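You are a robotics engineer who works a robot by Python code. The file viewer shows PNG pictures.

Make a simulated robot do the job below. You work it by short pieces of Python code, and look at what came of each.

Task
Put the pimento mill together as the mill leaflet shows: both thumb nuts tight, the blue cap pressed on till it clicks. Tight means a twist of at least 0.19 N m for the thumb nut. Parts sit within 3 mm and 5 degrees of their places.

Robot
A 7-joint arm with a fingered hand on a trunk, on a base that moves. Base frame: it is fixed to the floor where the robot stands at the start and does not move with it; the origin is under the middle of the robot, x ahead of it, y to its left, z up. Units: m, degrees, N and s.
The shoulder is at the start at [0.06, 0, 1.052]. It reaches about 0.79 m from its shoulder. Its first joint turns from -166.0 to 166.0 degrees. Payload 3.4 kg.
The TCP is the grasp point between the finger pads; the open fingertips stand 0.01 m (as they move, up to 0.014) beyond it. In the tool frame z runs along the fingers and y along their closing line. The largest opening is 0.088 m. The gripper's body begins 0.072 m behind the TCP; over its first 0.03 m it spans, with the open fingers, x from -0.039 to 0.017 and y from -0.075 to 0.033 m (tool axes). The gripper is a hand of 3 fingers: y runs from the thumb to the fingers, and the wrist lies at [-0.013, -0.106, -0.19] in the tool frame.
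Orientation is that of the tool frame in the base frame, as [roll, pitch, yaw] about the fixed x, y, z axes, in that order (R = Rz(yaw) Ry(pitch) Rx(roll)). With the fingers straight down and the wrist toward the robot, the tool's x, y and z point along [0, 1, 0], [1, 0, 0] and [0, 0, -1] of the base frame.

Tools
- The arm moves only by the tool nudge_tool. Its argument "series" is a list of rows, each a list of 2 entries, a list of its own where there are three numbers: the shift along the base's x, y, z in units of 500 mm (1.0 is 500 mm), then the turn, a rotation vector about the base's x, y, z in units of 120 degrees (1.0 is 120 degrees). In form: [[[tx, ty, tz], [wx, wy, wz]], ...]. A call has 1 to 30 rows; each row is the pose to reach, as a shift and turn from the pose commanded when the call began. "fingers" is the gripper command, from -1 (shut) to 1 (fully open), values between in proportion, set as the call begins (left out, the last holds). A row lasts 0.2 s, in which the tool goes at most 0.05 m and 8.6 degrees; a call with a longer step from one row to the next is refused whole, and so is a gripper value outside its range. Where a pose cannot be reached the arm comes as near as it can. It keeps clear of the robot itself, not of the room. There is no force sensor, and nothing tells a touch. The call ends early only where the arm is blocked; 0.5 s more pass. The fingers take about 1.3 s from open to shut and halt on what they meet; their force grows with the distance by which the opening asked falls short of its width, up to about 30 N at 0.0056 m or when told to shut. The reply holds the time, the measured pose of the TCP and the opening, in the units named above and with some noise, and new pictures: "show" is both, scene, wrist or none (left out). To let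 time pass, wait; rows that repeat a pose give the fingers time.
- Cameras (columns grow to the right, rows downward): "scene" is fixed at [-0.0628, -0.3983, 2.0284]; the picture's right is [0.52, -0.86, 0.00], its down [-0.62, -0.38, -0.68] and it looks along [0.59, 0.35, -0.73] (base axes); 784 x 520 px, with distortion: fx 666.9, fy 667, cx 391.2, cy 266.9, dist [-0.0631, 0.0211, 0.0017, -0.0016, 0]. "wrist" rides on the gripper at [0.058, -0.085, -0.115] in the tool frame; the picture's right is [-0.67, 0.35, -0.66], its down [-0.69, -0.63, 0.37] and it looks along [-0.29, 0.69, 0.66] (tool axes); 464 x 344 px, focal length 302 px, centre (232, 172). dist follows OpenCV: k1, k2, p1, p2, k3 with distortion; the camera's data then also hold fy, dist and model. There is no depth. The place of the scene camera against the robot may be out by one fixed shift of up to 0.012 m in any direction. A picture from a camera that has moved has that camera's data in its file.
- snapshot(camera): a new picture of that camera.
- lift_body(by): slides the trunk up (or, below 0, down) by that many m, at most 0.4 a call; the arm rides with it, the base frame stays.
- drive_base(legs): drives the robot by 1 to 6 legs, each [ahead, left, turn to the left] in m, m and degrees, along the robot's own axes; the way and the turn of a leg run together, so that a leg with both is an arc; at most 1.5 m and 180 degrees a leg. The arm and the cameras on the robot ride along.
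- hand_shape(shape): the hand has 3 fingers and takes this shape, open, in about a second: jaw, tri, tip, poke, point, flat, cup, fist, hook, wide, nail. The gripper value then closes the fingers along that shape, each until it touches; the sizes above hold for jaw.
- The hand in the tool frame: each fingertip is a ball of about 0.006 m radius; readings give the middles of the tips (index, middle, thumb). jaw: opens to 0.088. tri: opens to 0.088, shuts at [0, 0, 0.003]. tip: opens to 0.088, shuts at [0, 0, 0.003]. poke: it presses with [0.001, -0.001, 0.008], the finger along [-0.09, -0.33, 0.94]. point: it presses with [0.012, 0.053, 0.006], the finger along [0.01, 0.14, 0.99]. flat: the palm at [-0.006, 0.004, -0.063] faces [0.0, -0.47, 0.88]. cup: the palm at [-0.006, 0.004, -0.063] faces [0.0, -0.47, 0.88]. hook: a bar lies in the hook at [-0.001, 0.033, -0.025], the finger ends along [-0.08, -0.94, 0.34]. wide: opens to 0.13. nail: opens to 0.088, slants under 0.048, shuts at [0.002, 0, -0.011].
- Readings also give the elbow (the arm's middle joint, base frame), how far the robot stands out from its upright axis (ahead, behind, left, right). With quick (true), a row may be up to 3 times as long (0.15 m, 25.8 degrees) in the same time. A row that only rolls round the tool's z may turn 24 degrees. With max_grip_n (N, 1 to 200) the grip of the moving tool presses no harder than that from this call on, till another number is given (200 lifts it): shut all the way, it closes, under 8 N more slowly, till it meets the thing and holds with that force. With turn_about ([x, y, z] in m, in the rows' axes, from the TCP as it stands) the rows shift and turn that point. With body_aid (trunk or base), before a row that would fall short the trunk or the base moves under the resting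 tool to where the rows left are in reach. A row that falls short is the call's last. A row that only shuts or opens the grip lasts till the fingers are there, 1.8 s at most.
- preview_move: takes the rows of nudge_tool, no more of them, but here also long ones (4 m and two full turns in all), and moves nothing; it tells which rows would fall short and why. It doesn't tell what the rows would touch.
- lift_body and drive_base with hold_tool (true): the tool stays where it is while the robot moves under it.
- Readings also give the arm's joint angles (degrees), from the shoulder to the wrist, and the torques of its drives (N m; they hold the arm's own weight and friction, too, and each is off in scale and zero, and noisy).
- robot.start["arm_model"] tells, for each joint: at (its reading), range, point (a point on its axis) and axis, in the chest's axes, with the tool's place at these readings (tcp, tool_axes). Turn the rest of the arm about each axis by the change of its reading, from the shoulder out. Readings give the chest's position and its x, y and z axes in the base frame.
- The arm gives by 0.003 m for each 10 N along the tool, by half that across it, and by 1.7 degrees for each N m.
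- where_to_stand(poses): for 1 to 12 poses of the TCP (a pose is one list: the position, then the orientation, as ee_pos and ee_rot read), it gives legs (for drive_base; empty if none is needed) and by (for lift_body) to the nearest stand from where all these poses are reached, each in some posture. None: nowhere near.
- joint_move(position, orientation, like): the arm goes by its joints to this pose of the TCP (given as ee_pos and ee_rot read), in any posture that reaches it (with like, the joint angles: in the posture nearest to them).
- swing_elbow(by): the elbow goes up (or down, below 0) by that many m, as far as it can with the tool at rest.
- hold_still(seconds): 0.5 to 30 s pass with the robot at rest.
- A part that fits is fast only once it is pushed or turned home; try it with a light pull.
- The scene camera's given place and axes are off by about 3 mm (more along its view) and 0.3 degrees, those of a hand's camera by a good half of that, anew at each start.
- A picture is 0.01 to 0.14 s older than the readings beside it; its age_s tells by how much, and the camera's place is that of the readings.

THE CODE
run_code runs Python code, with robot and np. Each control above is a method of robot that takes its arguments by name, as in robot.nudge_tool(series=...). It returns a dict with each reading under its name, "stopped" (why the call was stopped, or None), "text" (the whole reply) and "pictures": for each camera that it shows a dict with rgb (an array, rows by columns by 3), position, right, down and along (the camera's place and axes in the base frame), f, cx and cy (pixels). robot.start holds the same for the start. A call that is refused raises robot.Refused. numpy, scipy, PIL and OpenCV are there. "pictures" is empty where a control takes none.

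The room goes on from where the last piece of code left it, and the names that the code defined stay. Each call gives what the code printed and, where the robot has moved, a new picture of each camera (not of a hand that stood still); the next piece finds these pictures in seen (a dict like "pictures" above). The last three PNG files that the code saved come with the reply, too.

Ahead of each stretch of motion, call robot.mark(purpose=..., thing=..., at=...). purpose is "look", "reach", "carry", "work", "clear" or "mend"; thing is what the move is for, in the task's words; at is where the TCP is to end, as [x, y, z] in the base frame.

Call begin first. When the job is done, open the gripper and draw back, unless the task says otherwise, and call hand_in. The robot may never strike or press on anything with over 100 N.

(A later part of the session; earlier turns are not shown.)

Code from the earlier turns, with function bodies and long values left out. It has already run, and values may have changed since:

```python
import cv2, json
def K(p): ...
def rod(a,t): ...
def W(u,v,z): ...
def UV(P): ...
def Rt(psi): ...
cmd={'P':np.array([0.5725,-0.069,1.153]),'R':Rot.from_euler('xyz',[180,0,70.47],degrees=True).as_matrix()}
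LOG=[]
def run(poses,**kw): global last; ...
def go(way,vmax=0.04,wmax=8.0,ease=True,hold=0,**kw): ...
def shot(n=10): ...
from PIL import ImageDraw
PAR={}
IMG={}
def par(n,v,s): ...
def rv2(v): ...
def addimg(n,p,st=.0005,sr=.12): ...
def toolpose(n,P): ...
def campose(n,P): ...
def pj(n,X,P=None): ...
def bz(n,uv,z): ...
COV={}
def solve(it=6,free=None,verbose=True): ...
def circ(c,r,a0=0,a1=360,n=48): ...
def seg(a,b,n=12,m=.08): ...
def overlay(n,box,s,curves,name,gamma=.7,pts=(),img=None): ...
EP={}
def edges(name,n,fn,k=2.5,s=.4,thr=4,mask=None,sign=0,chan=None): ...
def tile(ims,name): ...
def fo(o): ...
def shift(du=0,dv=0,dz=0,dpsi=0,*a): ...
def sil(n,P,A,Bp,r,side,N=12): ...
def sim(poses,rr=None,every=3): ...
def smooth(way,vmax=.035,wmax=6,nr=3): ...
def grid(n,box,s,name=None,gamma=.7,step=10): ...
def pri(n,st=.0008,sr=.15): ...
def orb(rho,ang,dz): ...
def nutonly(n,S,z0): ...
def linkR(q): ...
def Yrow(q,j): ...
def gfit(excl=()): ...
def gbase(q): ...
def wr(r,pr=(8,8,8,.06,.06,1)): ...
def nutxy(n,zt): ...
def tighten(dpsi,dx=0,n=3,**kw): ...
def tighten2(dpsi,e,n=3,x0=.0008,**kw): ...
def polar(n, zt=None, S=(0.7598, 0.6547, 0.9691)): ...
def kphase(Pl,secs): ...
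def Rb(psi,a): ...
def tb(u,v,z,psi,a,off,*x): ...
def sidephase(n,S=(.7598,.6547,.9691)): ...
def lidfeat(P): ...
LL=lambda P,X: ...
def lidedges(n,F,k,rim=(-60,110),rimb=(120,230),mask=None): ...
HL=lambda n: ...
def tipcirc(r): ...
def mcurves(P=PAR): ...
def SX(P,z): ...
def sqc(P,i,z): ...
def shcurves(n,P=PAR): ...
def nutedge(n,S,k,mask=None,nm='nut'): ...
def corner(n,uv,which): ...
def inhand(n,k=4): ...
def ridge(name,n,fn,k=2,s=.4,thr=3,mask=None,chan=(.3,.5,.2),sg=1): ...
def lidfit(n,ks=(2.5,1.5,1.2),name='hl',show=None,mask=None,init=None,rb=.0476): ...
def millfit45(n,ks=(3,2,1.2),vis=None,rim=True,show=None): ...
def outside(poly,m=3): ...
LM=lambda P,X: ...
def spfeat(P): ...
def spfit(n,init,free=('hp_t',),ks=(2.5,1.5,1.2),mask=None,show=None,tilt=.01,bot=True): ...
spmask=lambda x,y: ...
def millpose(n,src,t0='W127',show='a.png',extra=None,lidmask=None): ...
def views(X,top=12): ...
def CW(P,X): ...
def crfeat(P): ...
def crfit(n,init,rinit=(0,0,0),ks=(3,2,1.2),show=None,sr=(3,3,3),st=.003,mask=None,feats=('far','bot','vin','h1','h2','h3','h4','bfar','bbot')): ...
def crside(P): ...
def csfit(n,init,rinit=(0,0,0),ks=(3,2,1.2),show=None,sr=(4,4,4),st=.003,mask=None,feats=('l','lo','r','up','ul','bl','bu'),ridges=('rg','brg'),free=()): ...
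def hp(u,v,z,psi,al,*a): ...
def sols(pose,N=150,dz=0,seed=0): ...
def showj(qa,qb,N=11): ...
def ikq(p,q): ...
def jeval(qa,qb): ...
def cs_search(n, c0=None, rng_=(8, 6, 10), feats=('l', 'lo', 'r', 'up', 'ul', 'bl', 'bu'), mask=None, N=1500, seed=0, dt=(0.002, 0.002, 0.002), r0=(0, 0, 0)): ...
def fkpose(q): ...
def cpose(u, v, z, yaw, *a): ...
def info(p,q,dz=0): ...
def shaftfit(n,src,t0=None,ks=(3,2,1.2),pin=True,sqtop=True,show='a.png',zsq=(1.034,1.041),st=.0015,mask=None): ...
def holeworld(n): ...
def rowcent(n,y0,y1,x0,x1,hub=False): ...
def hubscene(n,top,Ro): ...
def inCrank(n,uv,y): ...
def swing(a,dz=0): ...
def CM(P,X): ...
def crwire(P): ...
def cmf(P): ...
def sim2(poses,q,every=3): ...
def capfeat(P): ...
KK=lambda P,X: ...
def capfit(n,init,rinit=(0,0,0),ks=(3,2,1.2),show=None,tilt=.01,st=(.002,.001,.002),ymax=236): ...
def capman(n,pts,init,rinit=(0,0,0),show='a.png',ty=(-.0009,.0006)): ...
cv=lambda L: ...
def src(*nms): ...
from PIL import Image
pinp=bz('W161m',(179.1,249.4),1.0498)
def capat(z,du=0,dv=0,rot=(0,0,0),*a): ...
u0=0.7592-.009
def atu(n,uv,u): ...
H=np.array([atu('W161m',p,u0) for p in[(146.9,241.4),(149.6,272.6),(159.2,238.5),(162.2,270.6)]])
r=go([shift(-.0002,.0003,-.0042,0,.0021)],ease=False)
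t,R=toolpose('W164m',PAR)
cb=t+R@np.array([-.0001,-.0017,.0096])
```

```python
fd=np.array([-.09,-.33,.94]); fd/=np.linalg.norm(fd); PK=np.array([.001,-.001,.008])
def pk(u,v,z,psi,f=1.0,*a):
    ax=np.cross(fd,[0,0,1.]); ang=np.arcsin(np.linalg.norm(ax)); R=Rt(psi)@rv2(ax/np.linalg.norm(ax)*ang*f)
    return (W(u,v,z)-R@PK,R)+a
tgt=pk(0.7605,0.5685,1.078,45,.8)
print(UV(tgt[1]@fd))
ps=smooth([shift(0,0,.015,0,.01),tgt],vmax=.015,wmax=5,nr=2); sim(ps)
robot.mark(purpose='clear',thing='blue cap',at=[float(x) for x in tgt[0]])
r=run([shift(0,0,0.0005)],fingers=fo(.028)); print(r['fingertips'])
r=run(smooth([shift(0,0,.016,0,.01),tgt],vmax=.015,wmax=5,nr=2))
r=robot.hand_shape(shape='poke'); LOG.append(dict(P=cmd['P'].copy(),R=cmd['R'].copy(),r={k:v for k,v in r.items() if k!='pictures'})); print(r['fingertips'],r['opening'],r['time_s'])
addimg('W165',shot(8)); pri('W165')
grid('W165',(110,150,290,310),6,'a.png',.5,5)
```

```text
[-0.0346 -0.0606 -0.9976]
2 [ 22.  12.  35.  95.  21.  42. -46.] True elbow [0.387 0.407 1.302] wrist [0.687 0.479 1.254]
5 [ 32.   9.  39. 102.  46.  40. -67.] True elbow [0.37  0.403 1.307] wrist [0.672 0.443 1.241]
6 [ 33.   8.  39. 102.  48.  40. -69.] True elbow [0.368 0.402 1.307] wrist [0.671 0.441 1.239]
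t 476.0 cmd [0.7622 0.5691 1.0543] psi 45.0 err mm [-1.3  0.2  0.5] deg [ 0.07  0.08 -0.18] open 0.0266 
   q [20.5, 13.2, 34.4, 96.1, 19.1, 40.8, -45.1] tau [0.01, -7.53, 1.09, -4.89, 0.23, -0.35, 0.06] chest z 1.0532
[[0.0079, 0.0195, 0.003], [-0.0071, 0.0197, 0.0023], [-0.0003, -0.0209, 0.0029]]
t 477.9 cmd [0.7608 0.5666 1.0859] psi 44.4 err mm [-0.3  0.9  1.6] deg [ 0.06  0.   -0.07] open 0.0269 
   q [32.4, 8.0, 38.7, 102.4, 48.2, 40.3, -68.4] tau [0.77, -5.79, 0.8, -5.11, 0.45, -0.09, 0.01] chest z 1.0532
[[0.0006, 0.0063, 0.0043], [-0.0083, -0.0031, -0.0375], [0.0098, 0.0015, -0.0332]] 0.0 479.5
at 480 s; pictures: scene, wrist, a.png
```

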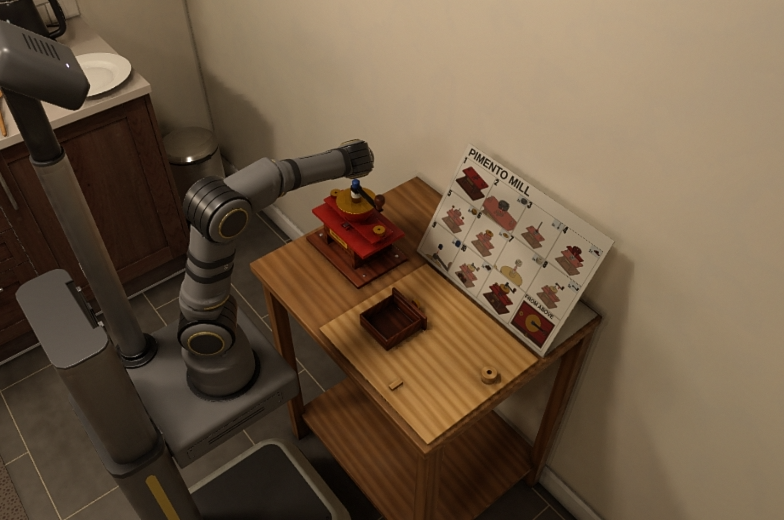

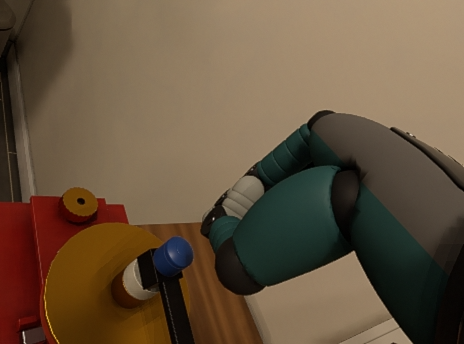

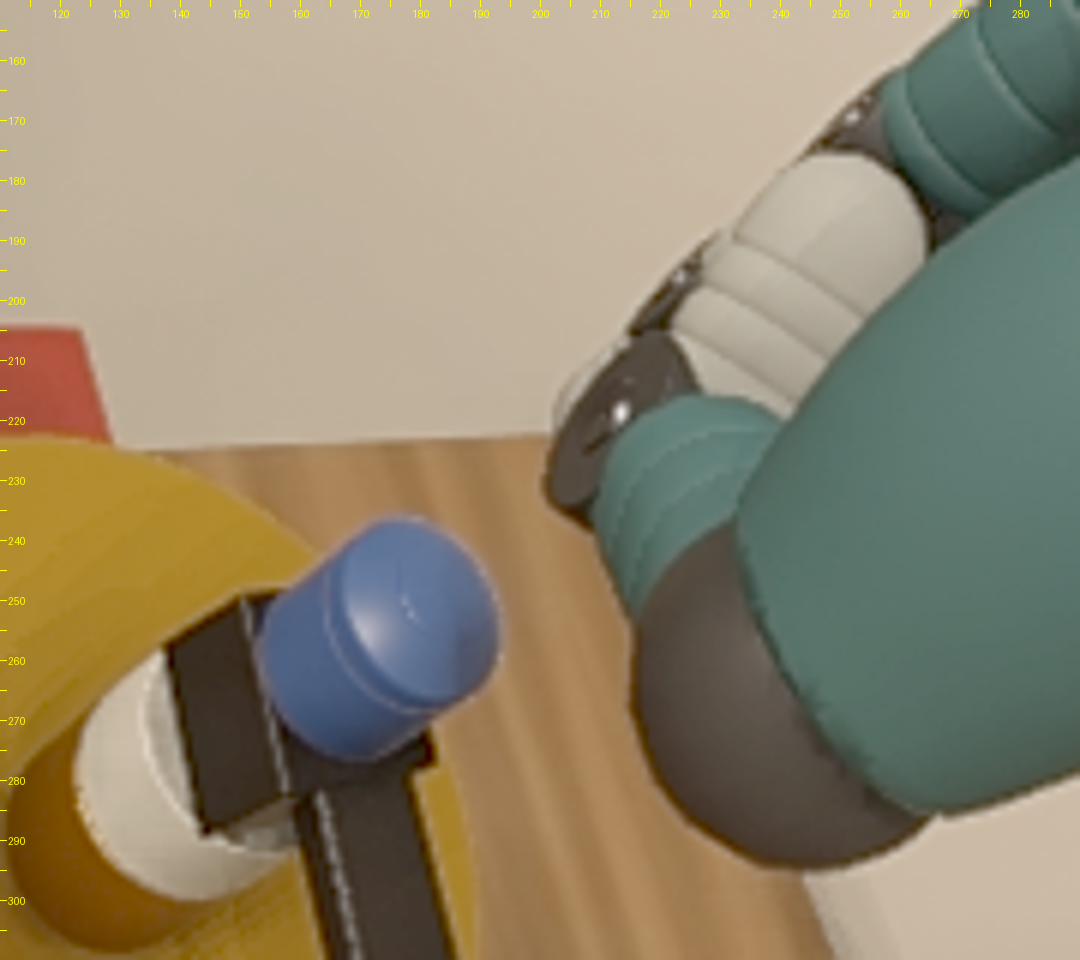

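```python
millpose('W165m','W165',t0='W162m',show='b.png',extra=lambda x,y:(x<135 or y<240) and x<195)
def capw(n,init,show=None,sp=(.0006,.001,.002)):
    key='ck_'+n; par(key,init,sp); F=lambda P,X:P[key]+np.atleast_2d(X); ch=(-.7,0,.7)
    c,_=campose(n,PAR); a=np.degrees(np.arctan2(c[1]-init[1],c[0]-init[0]))
    for k in(3,2,1.2):
        edges('kb',n,lambda P:F(P,capfeat(P)['bot'](a-75,a+75,20)),k=k,chan=ch); edges('ks2',n,lambda P:F(P,capfeat(P)['sh'](a+100,a+260,22)),k=k,chan=ch)
        for s in(1,-1): edges('ksil%d'%s,n,lambda P,s=s:sil(n,P,F(P,[0,0,.001])[0],F(P,[0,0,.011])[0],P['kd'][0],s,6),k=k,chan=ch)
        solve(2,free=[key],verbose=k==1.2)
    print('cap bottom',PAR[key].round(4),(COV[key]*1000).round(2))
    if show:
        x,y=pj(n,F(PAR,[0,0,.006]))[0].astype(int); overlay(n,(x-45,y-40,x+40,y+45),10,[F(PAR,capfeat(PAR)[k]()) for k in('bot','sh','top')],show,gamma=.55,pts=np.vstack([v for k,v in EP.items() if k[1]==n]))
capw('W165m',(0.7592,0.5687,1.044),'a.png')
t,R=toolpose('W165m',PAR); print('ball',(t+R@np.array(LOG[-1]['r']['fingertips'][0])).round(4))
```

```text
rms 0.75 109
W165m t [-2.49  0.88 -1.44] [0.24 0.21 0.36] r [ 0.08 -0.64 -0.42]
rms 0.69 109
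W165m t [-2.43  1.05 -1.59] [0.24 0.21 0.36] r [ 0.03 -0.64 -0.42]
rms 0.85 53
cap bottom [0.7581 0.569  1.0452] [0.36 0.15 0.4 ]
ball [0.7629 0.5733 1.0819]
at 480 s; pictures: b.png, a.png
```

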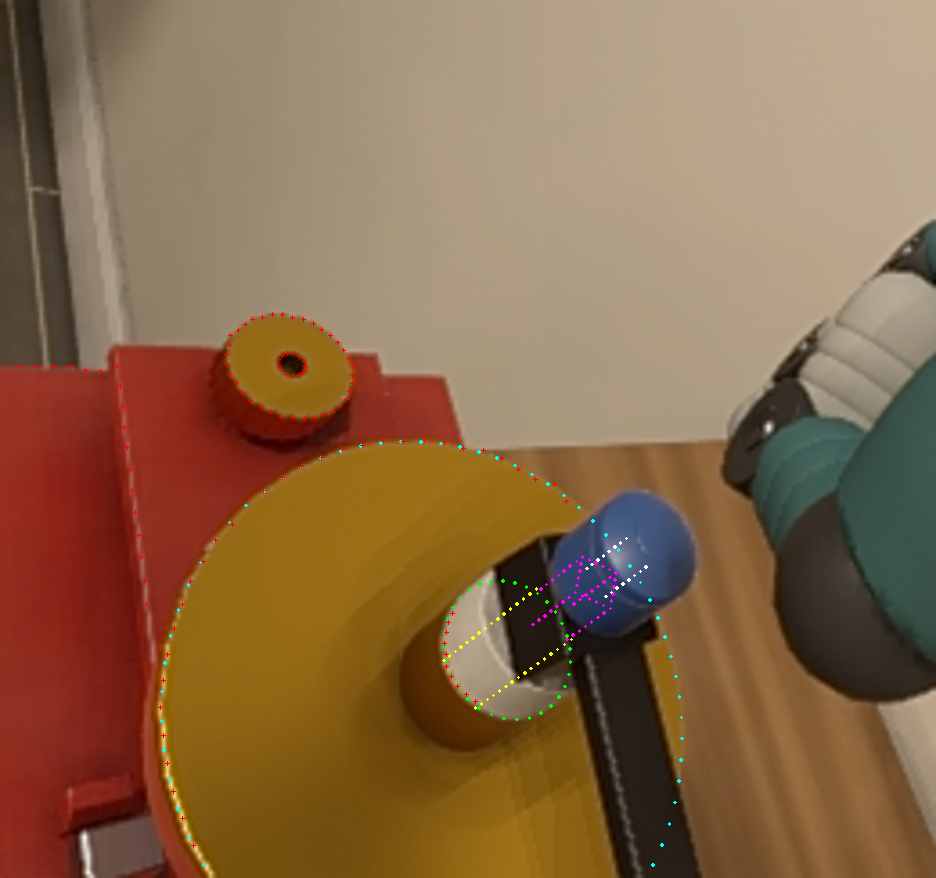

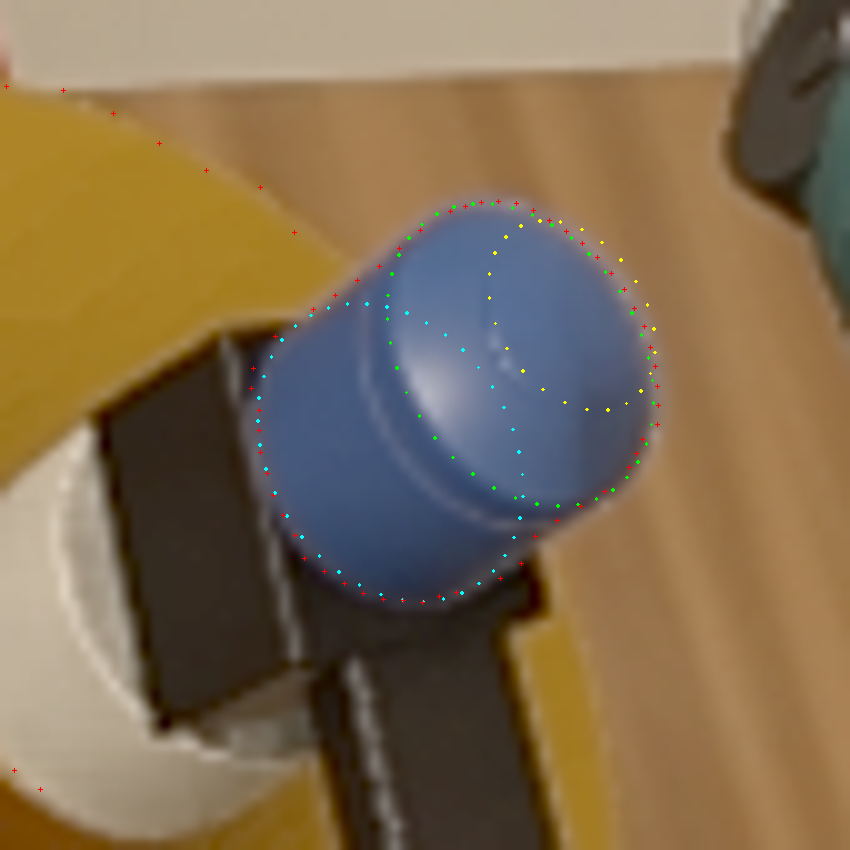

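```python
robot.mark(purpose='work',thing='blue cap',at=[float(x) for x in shift(-.0039,-.0045,-.026)[0]])
r=go([shift(-.0039,-.0045,-.010,0,.006),shift(-.0039,-.0045,-.0215,0,.003)],ease=False); print(r['fingertips']); w1=wr(r,(15,15,20,.06,.06,1))
addimg('W166',shot(6)); pri('W166')
grid('W166',(130,180,250,290),8,'a.png',.5,5)
```

```text
t 481.2 cmd [0.7569 0.5621 1.0644] psi 44.4 err mm [-2.4 -0.4  3.5] deg [ 0.2   0.   -0.17] open 0.0 
   q [33.5, 8.2, 38.9, 106.0, 52.0, 38.7, -73.7] tau [0.11, -4.31, 0.2, -2.08, -0.38, -0.05, -0.01] chest z 1.0542
[[0.002, -0.0007, 0.0012], [-0.0076, -0.0031, -0.039], [0.0049, -0.0035, -0.0348]]
   applied F [-0.5 -0.2 -7.4] Mz -0.15 +- 0.09
at 481 s; pictures: scene, wrist, a.png
```

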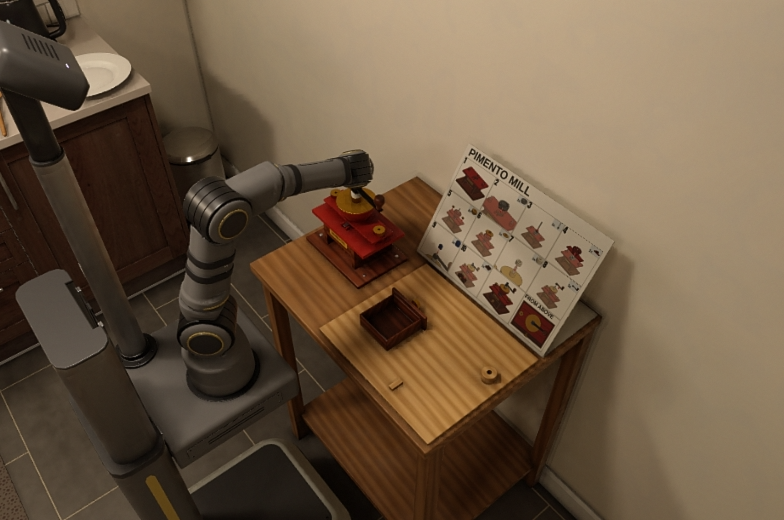

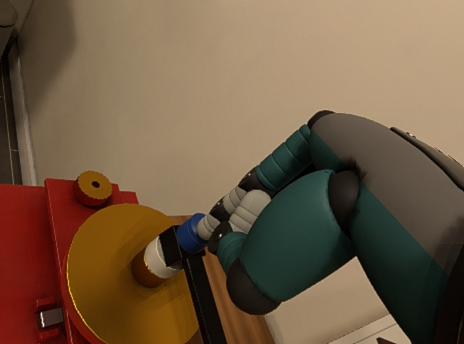

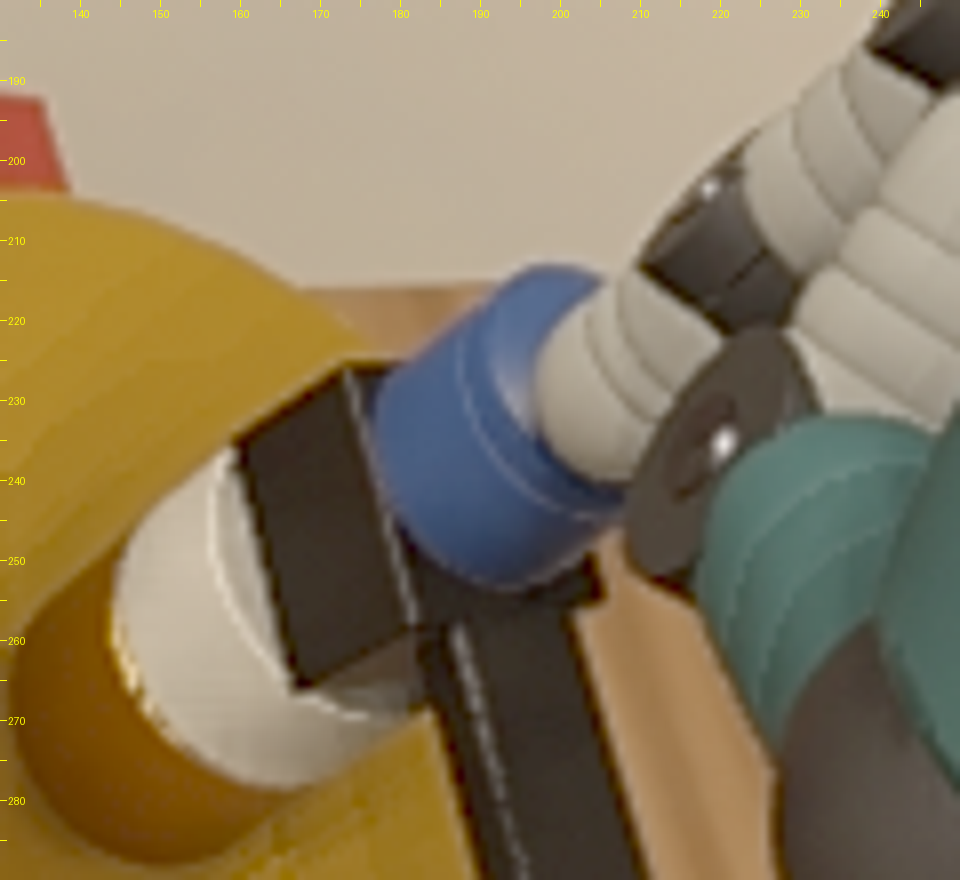

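```python
millpose('W166m','W166',t0='W165m',show='b.png',extra=lambda x,y:(x<155 or y<218) and x<172)
t,R=toolpose('W166m',PAR); ball=t+R@np.array(LOG[-1]['r']['fingertips'][0]); print('ball',ball.round(4))
F=lambda X:np.array([0.7588,0.5690,1.0440])+X
overlay('W166m',(150,195,230,275),11,[F(capfeat(PAR)[k]()) for k in('bot','sh','top')]+[ball],'a.png',gamma=.55)
```

```text
rms 1.1 95
W166m t [-2.04  1.96 -0.56] [0.23 0.19 0.33] r [ 0.02 -0.56 -0.41]
rms 0.71 113
W166m t [-2.25  1.36 -0.09] [0.19 0.17 0.32] r [ 0.4  -0.69 -0.35]
ball [0.7529 0.5647 1.0631]
at 481 s; pictures: b.png, a.png
```

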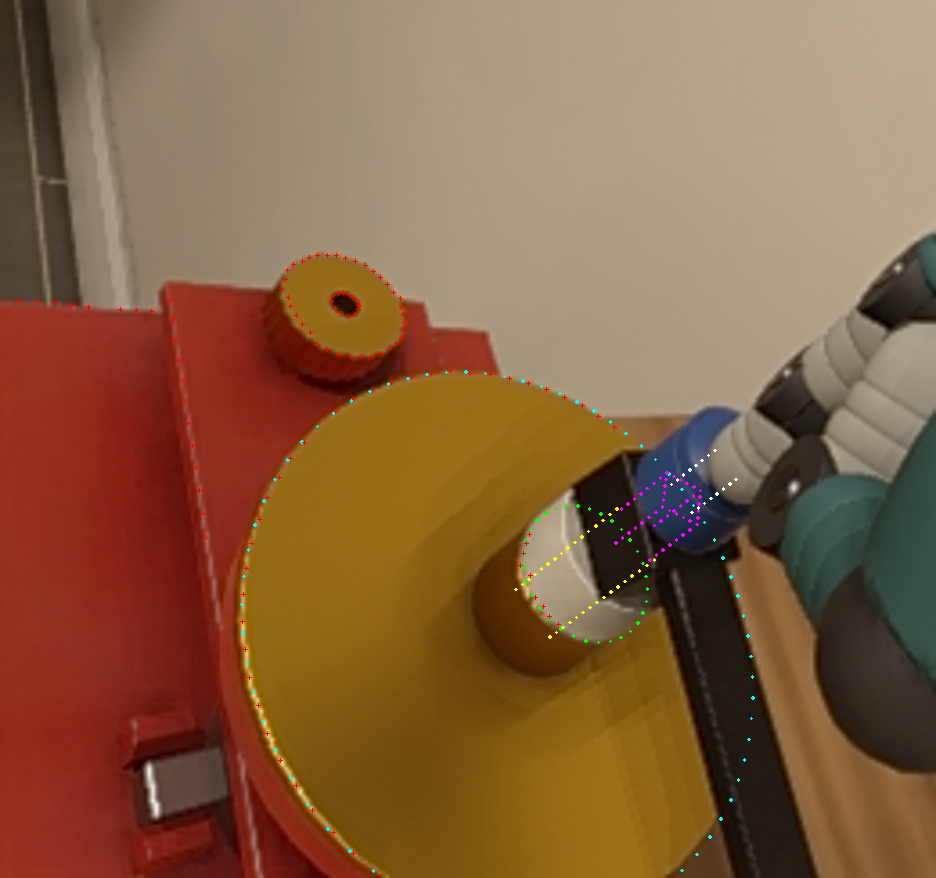

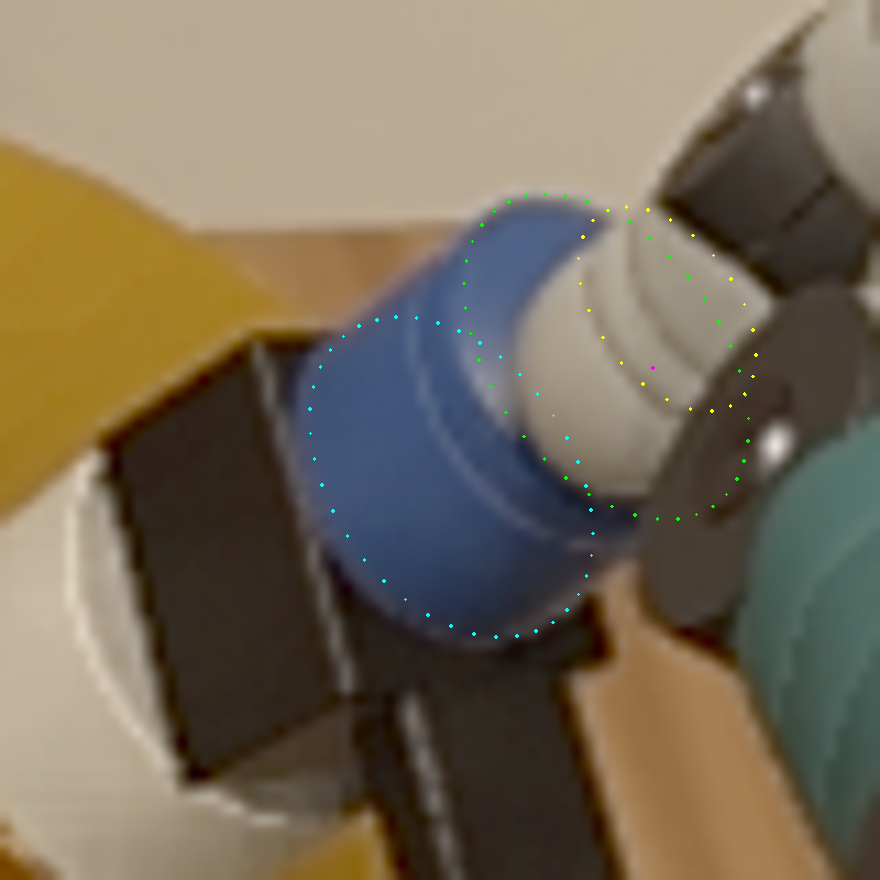

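```python
robot.mark(purpose='mend',thing='blue cap',at=[float(x) for x in shift(.0048,.0032,.007)[0]])
r=go([shift(.001,.0005,.006,0,.004),shift(.0048,.0032,.007,0,.004)],ease=False); print(r['fingertips']); w1=wr(r,(15,15,20,.06,.06,1))
addimg('W167',shot(6)); pri('W167')
millpose('W167m','W167',t0='W165m',show=None,extra=lambda x,y:(x<150 or y<220) and x<170)
t,R=toolpose('W167m',PAR); ball=t+R@np.array(LOG[-1]['r']['fingertips'][0]); print('ball',ball.round(4))
overlay('W167m',(145,200,225,280),11,[F(capfeat(PAR)[k]()) for k in('bot','sh','top')]+[ball],'a.png',gamma=.55)
```

```text
t 482.4 cmd [0.7617 0.5653 1.0714] psi 44.4 err mm [-1.5  0.4  0.7] deg [0.06 0.14 0.04] open 0.0 
   q [32.3, 9.2, 38.7, 104.0, 49.7, 38.6, -71.2] tau [0.21, -6.47, 1.0, -4.92, 0.41, -0.2, 0.04] chest z 1.053
[[0.0018, -0.0019, 0.0012], [-0.0076, -0.0031, -0.039], [0.0055, -0.0028, -0.0343]]
   applied F [ 0.   0.2 -0.4] Mz -0.08 +- 0.09
rms 0.72 109
W167m t [-2.44  1.31 -1.48] [0.21 0.2  0.34] r [ 0.01 -0.46 -0.59]
rms 0.63 108
W167m t [-2.47  1.26 -1.28] [0.21 0.2  0.34] r [-0.01 -0.43 -0.55]
ball [0.7568 0.5668 1.0686]
at 482 s; pictures: scene, wrist, a.png
```

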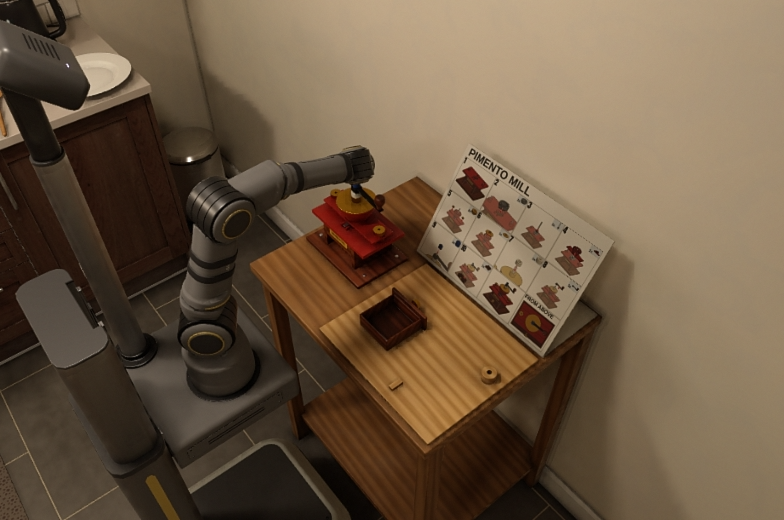

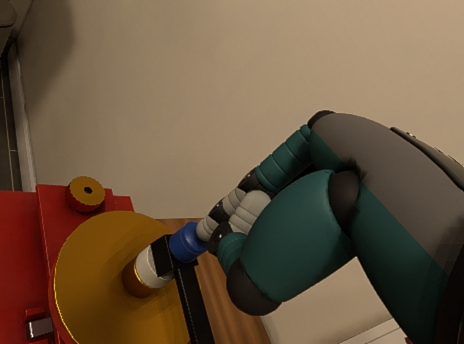

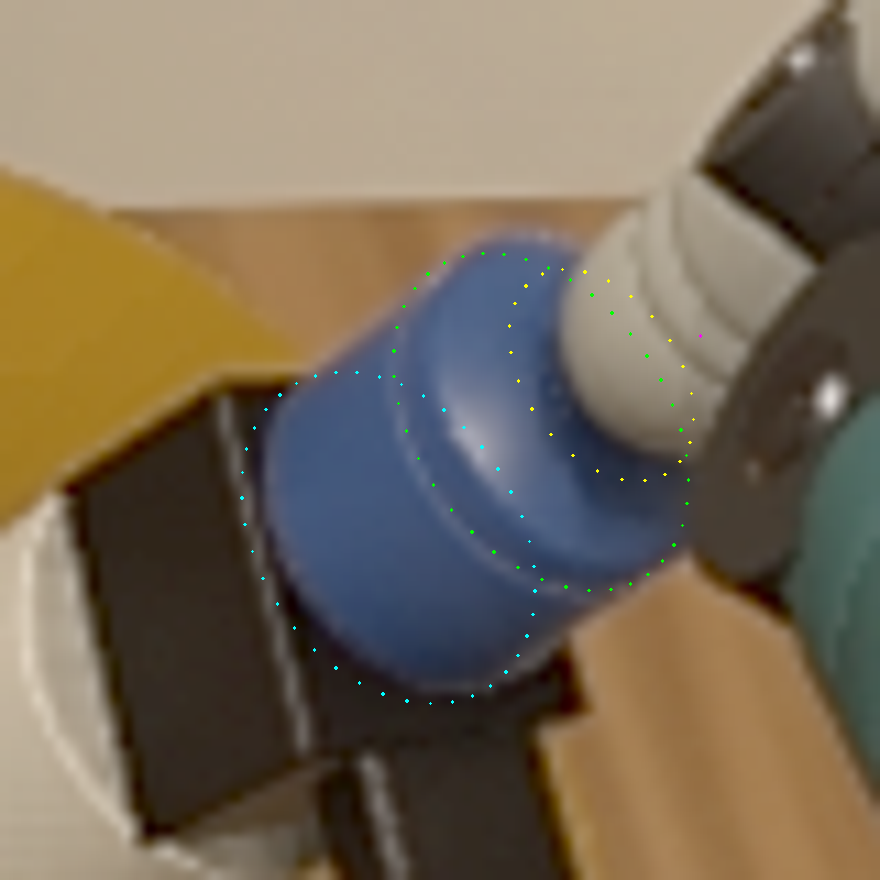

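```python
robot.mark(purpose='work',thing='blue cap',at=[float(x) for x in shift(.0027,.0022,-.013)[0]])
r=go([shift(.0025,.0022,-.001,0,.004),shift(.0027,.0022,-.0125,0,.003)],ease=False); print(r['fingertips']); w1=wr(r,(15,15,30,.06,.06,1))
addimg('W168',shot(6)); pri('W168')
millpose('W168m','W168',t0='W166m',show=None,extra=lambda x,y:(x<150 or y<215) and x<170)
t,R=toolpose('W168m',PAR); ball=t+R@np.array(LOG[-1]['r']['fingertips'][0]); print('ball',ball.round(4))
overlay('W168m',(145,200,225,280),11,[F(capfeat(PAR)[k]()) for k in('bot','sh','top')]+[ball],'a.png',gamma=.55)
```

```text
t 484.0 cmd [0.7644 0.5675 1.0589] psi 44.4 err mm [-2.2 -0.3  9.5] deg [ 0.41 -0.35 -0.2 ] open 0.0 
   q [36.2, 10.9, 43.6, 104.0, 48.6, 36.7, -71.1] tau [0.62, -0.73, -0.97, 2.69, -1.56, 0.08, -0.27] chest z 1.0518
[[0.0022, -0.0002, 0.0022], [-0.0076, -0.0031, -0.039], [0.0051, -0.0018, -0.0359]]
   applied F [  1.2  -0.5 -19.7] Mz -0.03 +- 0.09
rms 1.66 36
W168m t [-1.8   1.72  0.96] [0.27 0.23 0.5 ] r [ 0.14 -0.44 -0.31]
rms 1.31 31
W168m t [-1.92  1.46  1.22] [0.27 0.23 0.53] r [ 0.02 -0.54 -0.26]
ball [0.7611 0.5709 1.0581]
at 484 s; pictures: scene, wrist, a.png
```

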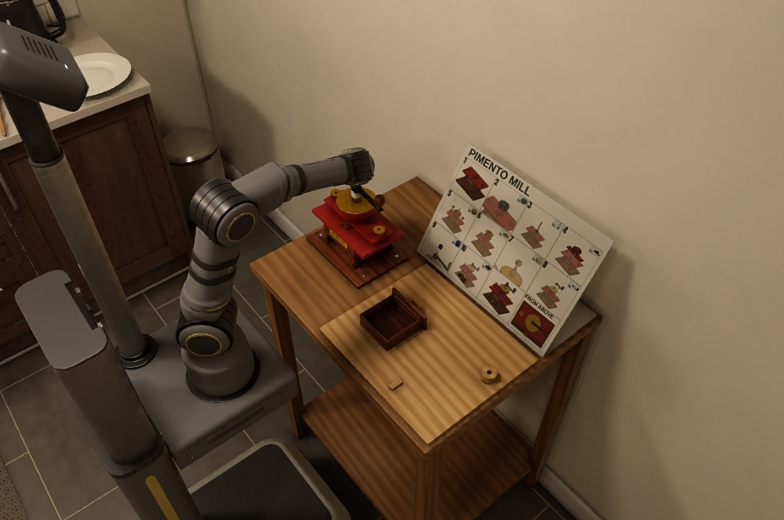

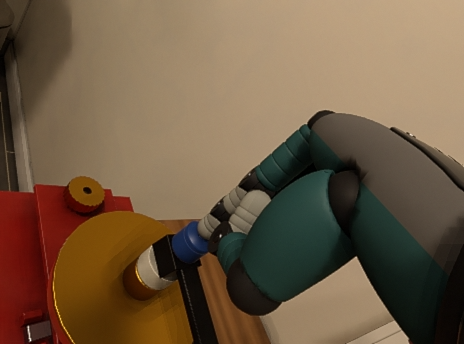

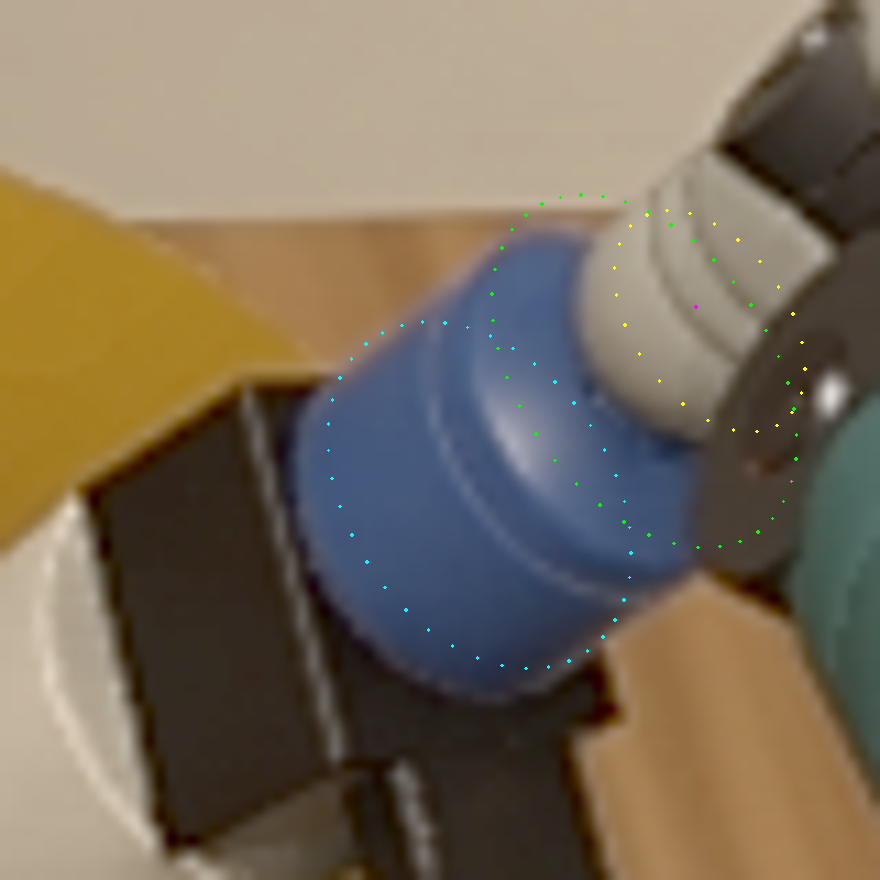

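```python
par('t_tmp',[-.003,.0005,.0072],1); par('r_tmp',np.radians([.3,-.8,-.5]),1)
millpose('W168m','W168',t0='tmp',show='b.png',extra=lambda x,y:(x<150 or y<215) and x<170)
t,R=toolpose('W168m',PAR); ball=t+R@np.array(LOG[-1]['r']['fingertips'][0]); print('ball',ball.round(4))
def capw2(n,init,mask,show=None,sp=(.0003,.001,.003)):
    key='ck_'+n; par(key,init,sp); F=lambda P,X:P[key]+np.atleast_2d(X); ch=(-.7,0,.7)
    c,_=campose(n,PAR); a=np.degrees(np.arctan2(c[1]-init[1],c[0]-init[0]))
    for k in(3,2,1.2):
        edges('kb',n,lambda P:F(P,capfeat(P)['bot'](a-75,a+75,20)),k=k,chan=ch,mask=mask); edges('ks2',n,lambda P:F(P,capfeat(P)['sh'](a+100,a+260,22)),k=k,chan=ch,mask=mask)
        for s in(1,-1): edges('ksil%d'%s,n,lambda P,s=s:sil(n,P,F(P,[0,0,.001])[0],F(P,[0,0,.011])[0],P['kd'][0],s,6),k=k,chan=ch,mask=mask)
        solve(2,free=[key],verbose=False)
    print(n,'cap bottom',PAR[key].round(4),(COV[key]*1000).round(2))
    x,y=pj(n,F(PAR,[0,0,.0]))[0].astype(int); return overlay(n,(x-35,y-35,x+30,y+40),6,[F(PAR,capfeat(PAR)[k]()) for k in('bot','sh')]+[circ([0.7589,0.5695,1.0278],.012,120,260,20)],None,gamma=.55)
ims=[capw2('W165m',(0.7592,0.569,1.044),None),capw2('W167m',(0.7592,0.569,1.045),lambda x,y:x<195 or y>250),capw2('W168m',(0.7592,0.569,1.044),lambda x,y:x<196 or y>250)]
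tile(ims,'a.png')
```

```text
rms 0.72 108
W168m t [-3.39  0.95  7.41] [0.2  0.19 0.33] r [ 0.32 -0.76 -0.69]
rms 0.65 106
W168m t [-3.47  0.9   7.66] [0.21 0.2  0.34] r [ 0.27 -0.74 -0.7 ]
ball [0.7596 0.5703 1.0645]
W165m cap bottom [0.7587 0.5693 1.0445] [0.25 0.11 0.29]
W167m cap bottom [0.7593 0.5691 1.0453] [0.26 0.13 0.3 ]
W168m cap bottom [0.7595 0.5694 1.0451] [0.27 0.13 0.3 ]
at 484 s; pictures: b.png, a.png
```

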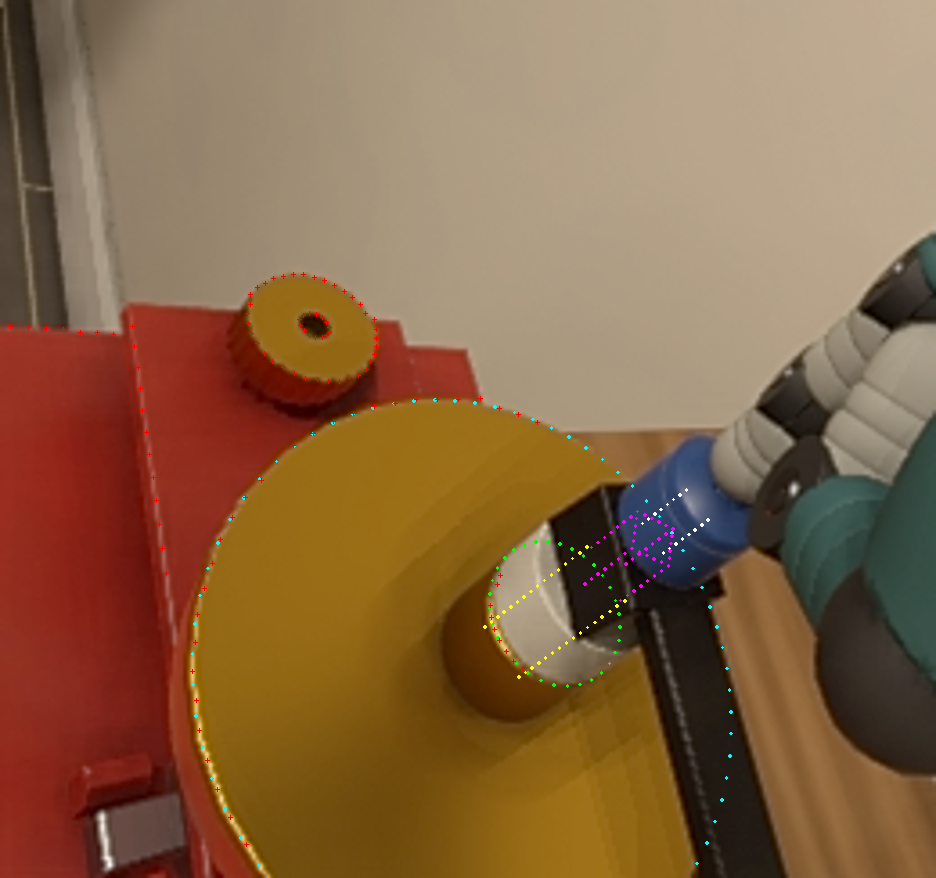

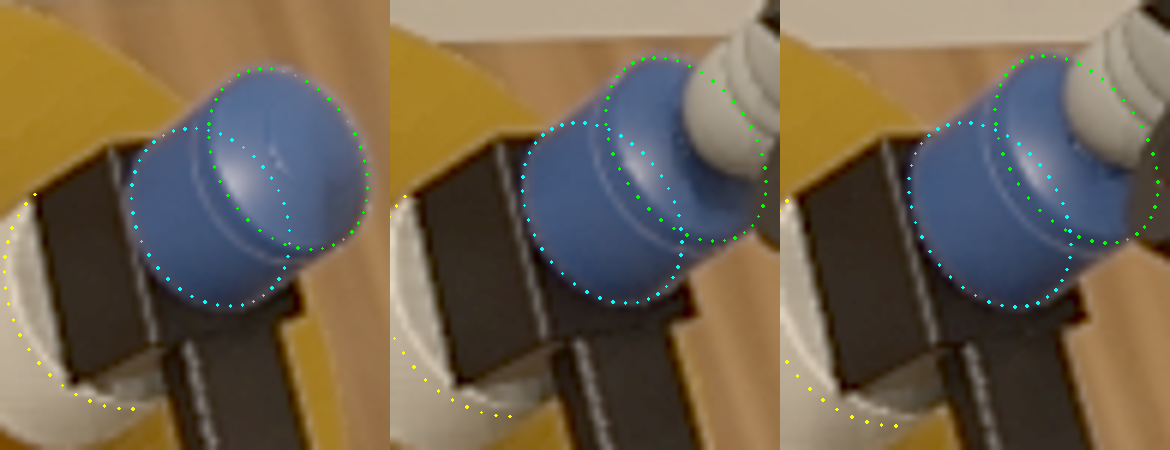

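```python
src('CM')
print(PAR['cm'],PAR['cd'])
ims=[]
for n in('W161m','W164m','W165m','W166m','W167m','W168m'):
    x,y=pj(n,np.array([0.7595,0.555,1.04]))[0].astype(int)
    ims.append(overlay(n,(x-40,y-45,x+35,344),4,[CM(PAR,c) for c in crwire(PAR)],None,gamma=.5))
tile(ims[:3],'a.png'); tile(ims[3:],'b.png')
```

```text
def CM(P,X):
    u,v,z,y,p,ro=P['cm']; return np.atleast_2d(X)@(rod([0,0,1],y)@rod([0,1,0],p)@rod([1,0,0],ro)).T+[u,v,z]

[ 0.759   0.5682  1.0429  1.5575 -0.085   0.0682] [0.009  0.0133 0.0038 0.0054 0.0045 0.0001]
at 484 s; pictures: a.png, b.png
```

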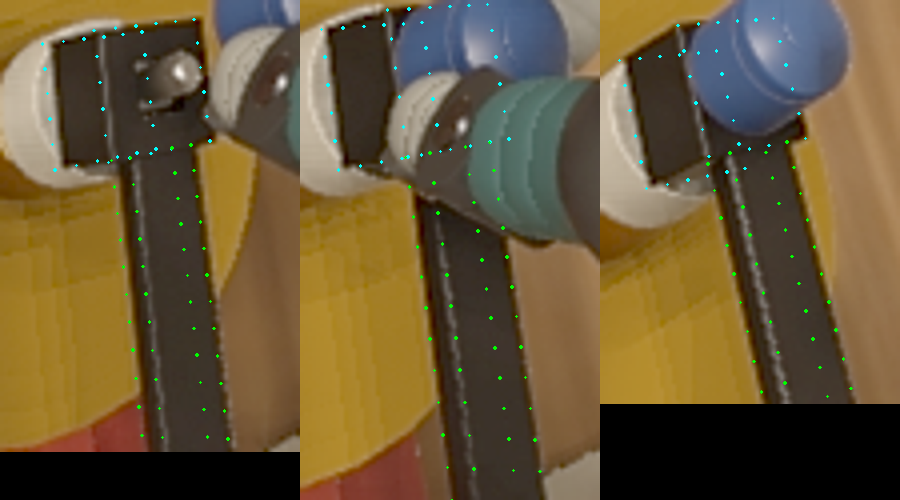

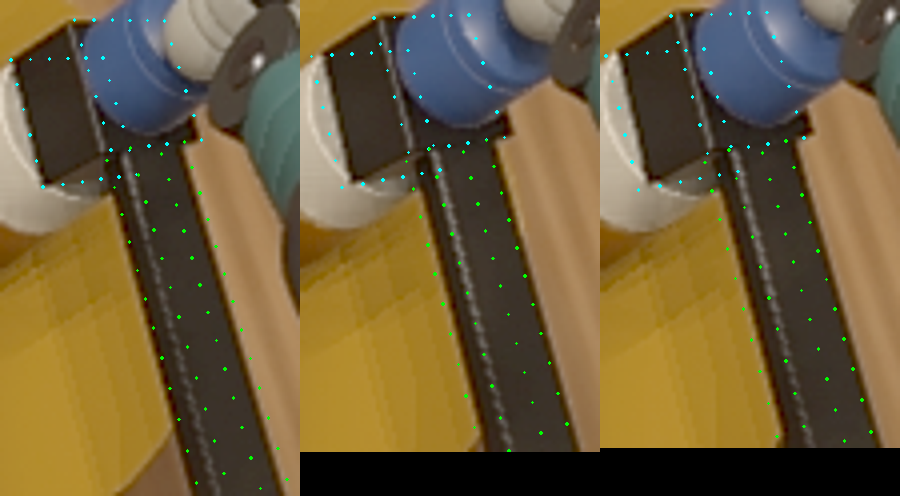

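```python
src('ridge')
def crfit(n,ymin=None,sy=.02):
    key='cm_'+n; par(key,[0.7595,0.5688,1.044,1.57,-0.07,0.0],[.0007,.001,.002,sy,.1,.03])
    def G(P,X):
        u,v,z,y,p,ro=P[key]; return np.atleast_2d(X)@(rod([0,0,1],y)@rod([0,1,0],p)@rod([1,0,0],ro)).T+[u,v,z]
    a,H,h,b,t,d=PAR['cd']
    mk=(lambda x,y:y>ymin) if ymin else None
    for k in(3.5,2,1.2):
        edges('c1',n,lambda P:G(P,seg([-.014,b,-t],[-.056,b,-t],16,0)),k=k,mask=mk)
        edges('c2',n,lambda P:G(P,seg([-.016,-b,0],[-.056,-b,0],16,0)),k=k,mask=mk)
        edges('c3',n,lambda P:G(P,seg([a,a,-H],[-a,a,-H],8,.15)),k=k)
        edges('c4',n,lambda P:G(P,seg([a,a,-H],[a,a,0],6,.15)),k=k)
        if not ymin: ridge('c5',n,lambda P:G(P,seg([a,a,0],[-a,a,0],8,.15)),k=k)
        solve(2,free=[key],verbose=False)
    print(n,PAR[key][:3].round(4),np.degrees(PAR[key][3:]).round(1),(COV[key][:3]*1000).round(2),np.degrees(COV[key][3:]).round(1))
    x,y=pj(n,np.array([0.7595,0.555,1.04]))[0].astype(int)
    return overlay(n,(x-40,y-45,x+35,344),4,[G(PAR,c) for c in crwire(PAR)],None,gamma=.5)
ims=[crfit(n,ym) for n,ym in(('W161m',None),('W164m',285),('W165m',None),('W166m',None),('W167m',None),('W168m',None))]
tile(ims[:3],'a.png'); tile(ims[3:],'b.png')
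```

```text
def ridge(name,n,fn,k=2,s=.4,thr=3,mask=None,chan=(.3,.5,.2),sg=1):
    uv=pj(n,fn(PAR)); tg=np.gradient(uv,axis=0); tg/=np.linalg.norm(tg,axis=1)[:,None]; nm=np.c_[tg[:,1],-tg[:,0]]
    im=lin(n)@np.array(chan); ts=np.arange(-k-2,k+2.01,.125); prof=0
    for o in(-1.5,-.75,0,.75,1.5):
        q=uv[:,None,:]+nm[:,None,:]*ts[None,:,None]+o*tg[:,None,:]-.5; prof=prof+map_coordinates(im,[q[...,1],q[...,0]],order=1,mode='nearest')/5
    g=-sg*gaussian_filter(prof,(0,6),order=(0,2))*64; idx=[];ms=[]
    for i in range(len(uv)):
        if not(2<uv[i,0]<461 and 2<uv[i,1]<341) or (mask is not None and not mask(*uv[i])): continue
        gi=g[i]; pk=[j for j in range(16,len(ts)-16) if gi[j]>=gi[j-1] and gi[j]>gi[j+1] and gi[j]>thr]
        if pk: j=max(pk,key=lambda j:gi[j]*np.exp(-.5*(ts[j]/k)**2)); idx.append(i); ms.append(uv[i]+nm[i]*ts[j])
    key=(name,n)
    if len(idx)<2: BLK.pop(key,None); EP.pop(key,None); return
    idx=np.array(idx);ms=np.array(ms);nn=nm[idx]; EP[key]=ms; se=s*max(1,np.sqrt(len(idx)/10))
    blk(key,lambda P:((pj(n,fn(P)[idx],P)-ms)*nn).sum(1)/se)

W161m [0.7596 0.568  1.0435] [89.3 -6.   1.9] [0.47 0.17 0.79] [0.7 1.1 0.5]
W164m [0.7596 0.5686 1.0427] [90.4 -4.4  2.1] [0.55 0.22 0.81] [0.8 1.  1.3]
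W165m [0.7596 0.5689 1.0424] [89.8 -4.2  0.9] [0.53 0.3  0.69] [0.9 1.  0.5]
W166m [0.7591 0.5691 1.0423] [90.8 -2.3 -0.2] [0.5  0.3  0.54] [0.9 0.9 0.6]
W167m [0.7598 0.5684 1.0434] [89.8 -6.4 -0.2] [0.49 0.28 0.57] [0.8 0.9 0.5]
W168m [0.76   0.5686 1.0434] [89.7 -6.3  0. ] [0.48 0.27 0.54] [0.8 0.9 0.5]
at 484 s; pictures: a.png, b.png
```

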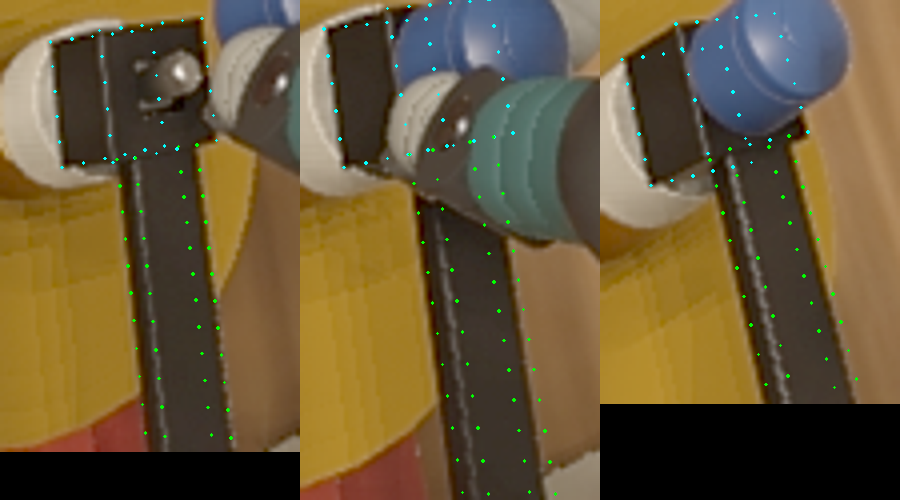

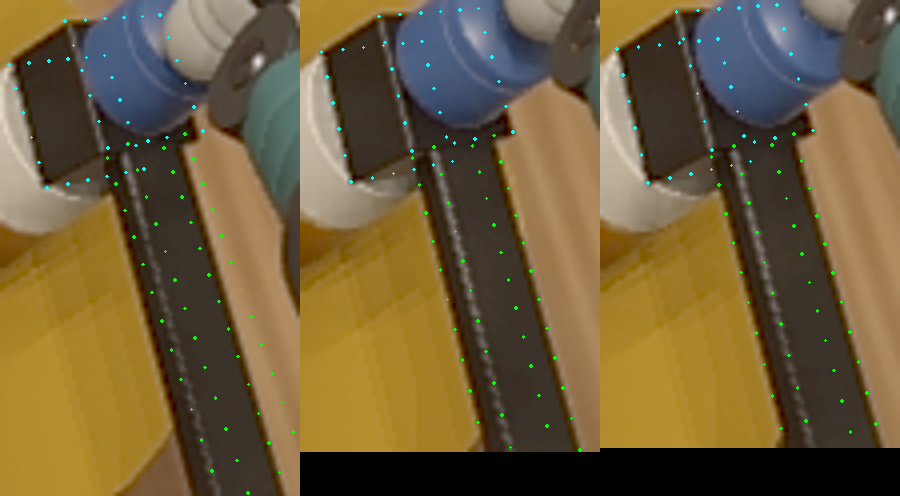

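```python
def rect(n,s=30,box=(-.022,.022,-.024,.028),c0=(0.7595,0.569,1.043)):
    # view rectified on the plane u = const through the axis
    vs=np.arange(box[1],box[0],-.001/s*3); zs=np.arange(box[3],box[2],-.001/s*3); VV,ZZ=np.meshgrid(vs,zs)
    X=np.c_[np.full(VV.size,c0[0]),c0[1]+VV.ravel(),c0[2]+ZZ.ravel()]; uv=pj(n,X)-.5
    im=cv2.remap(IMG[n]['f32'],uv[:,0].reshape(VV.shape).astype(np.float32),uv[:,1].reshape(VV.shape).astype(np.float32),cv2.INTER_CUBIC)
    im=Image.fromarray((255*(im.clip(0,255)/255)**.5).astype(np.uint8)); d=ImageDraw.Draw(im); d.text((5,5),n,fill='white')
    for z in np.arange(-.02,.025,.005): y=(box[3]-z)*1000*s/3; d.line([0,y,10,y],fill='cyan'); d.line([im.width/2-4,y,im.width/2+4,y],fill='cyan')
    return im
tile([rect(n,27) for n in('W161m','W164m','W165m')],'a.png'); tile([rect(n,27) for n in('W166m','W167m','W168m')],'b.png')
```

```text
at 484 s; pictures: a.png, b.png
```

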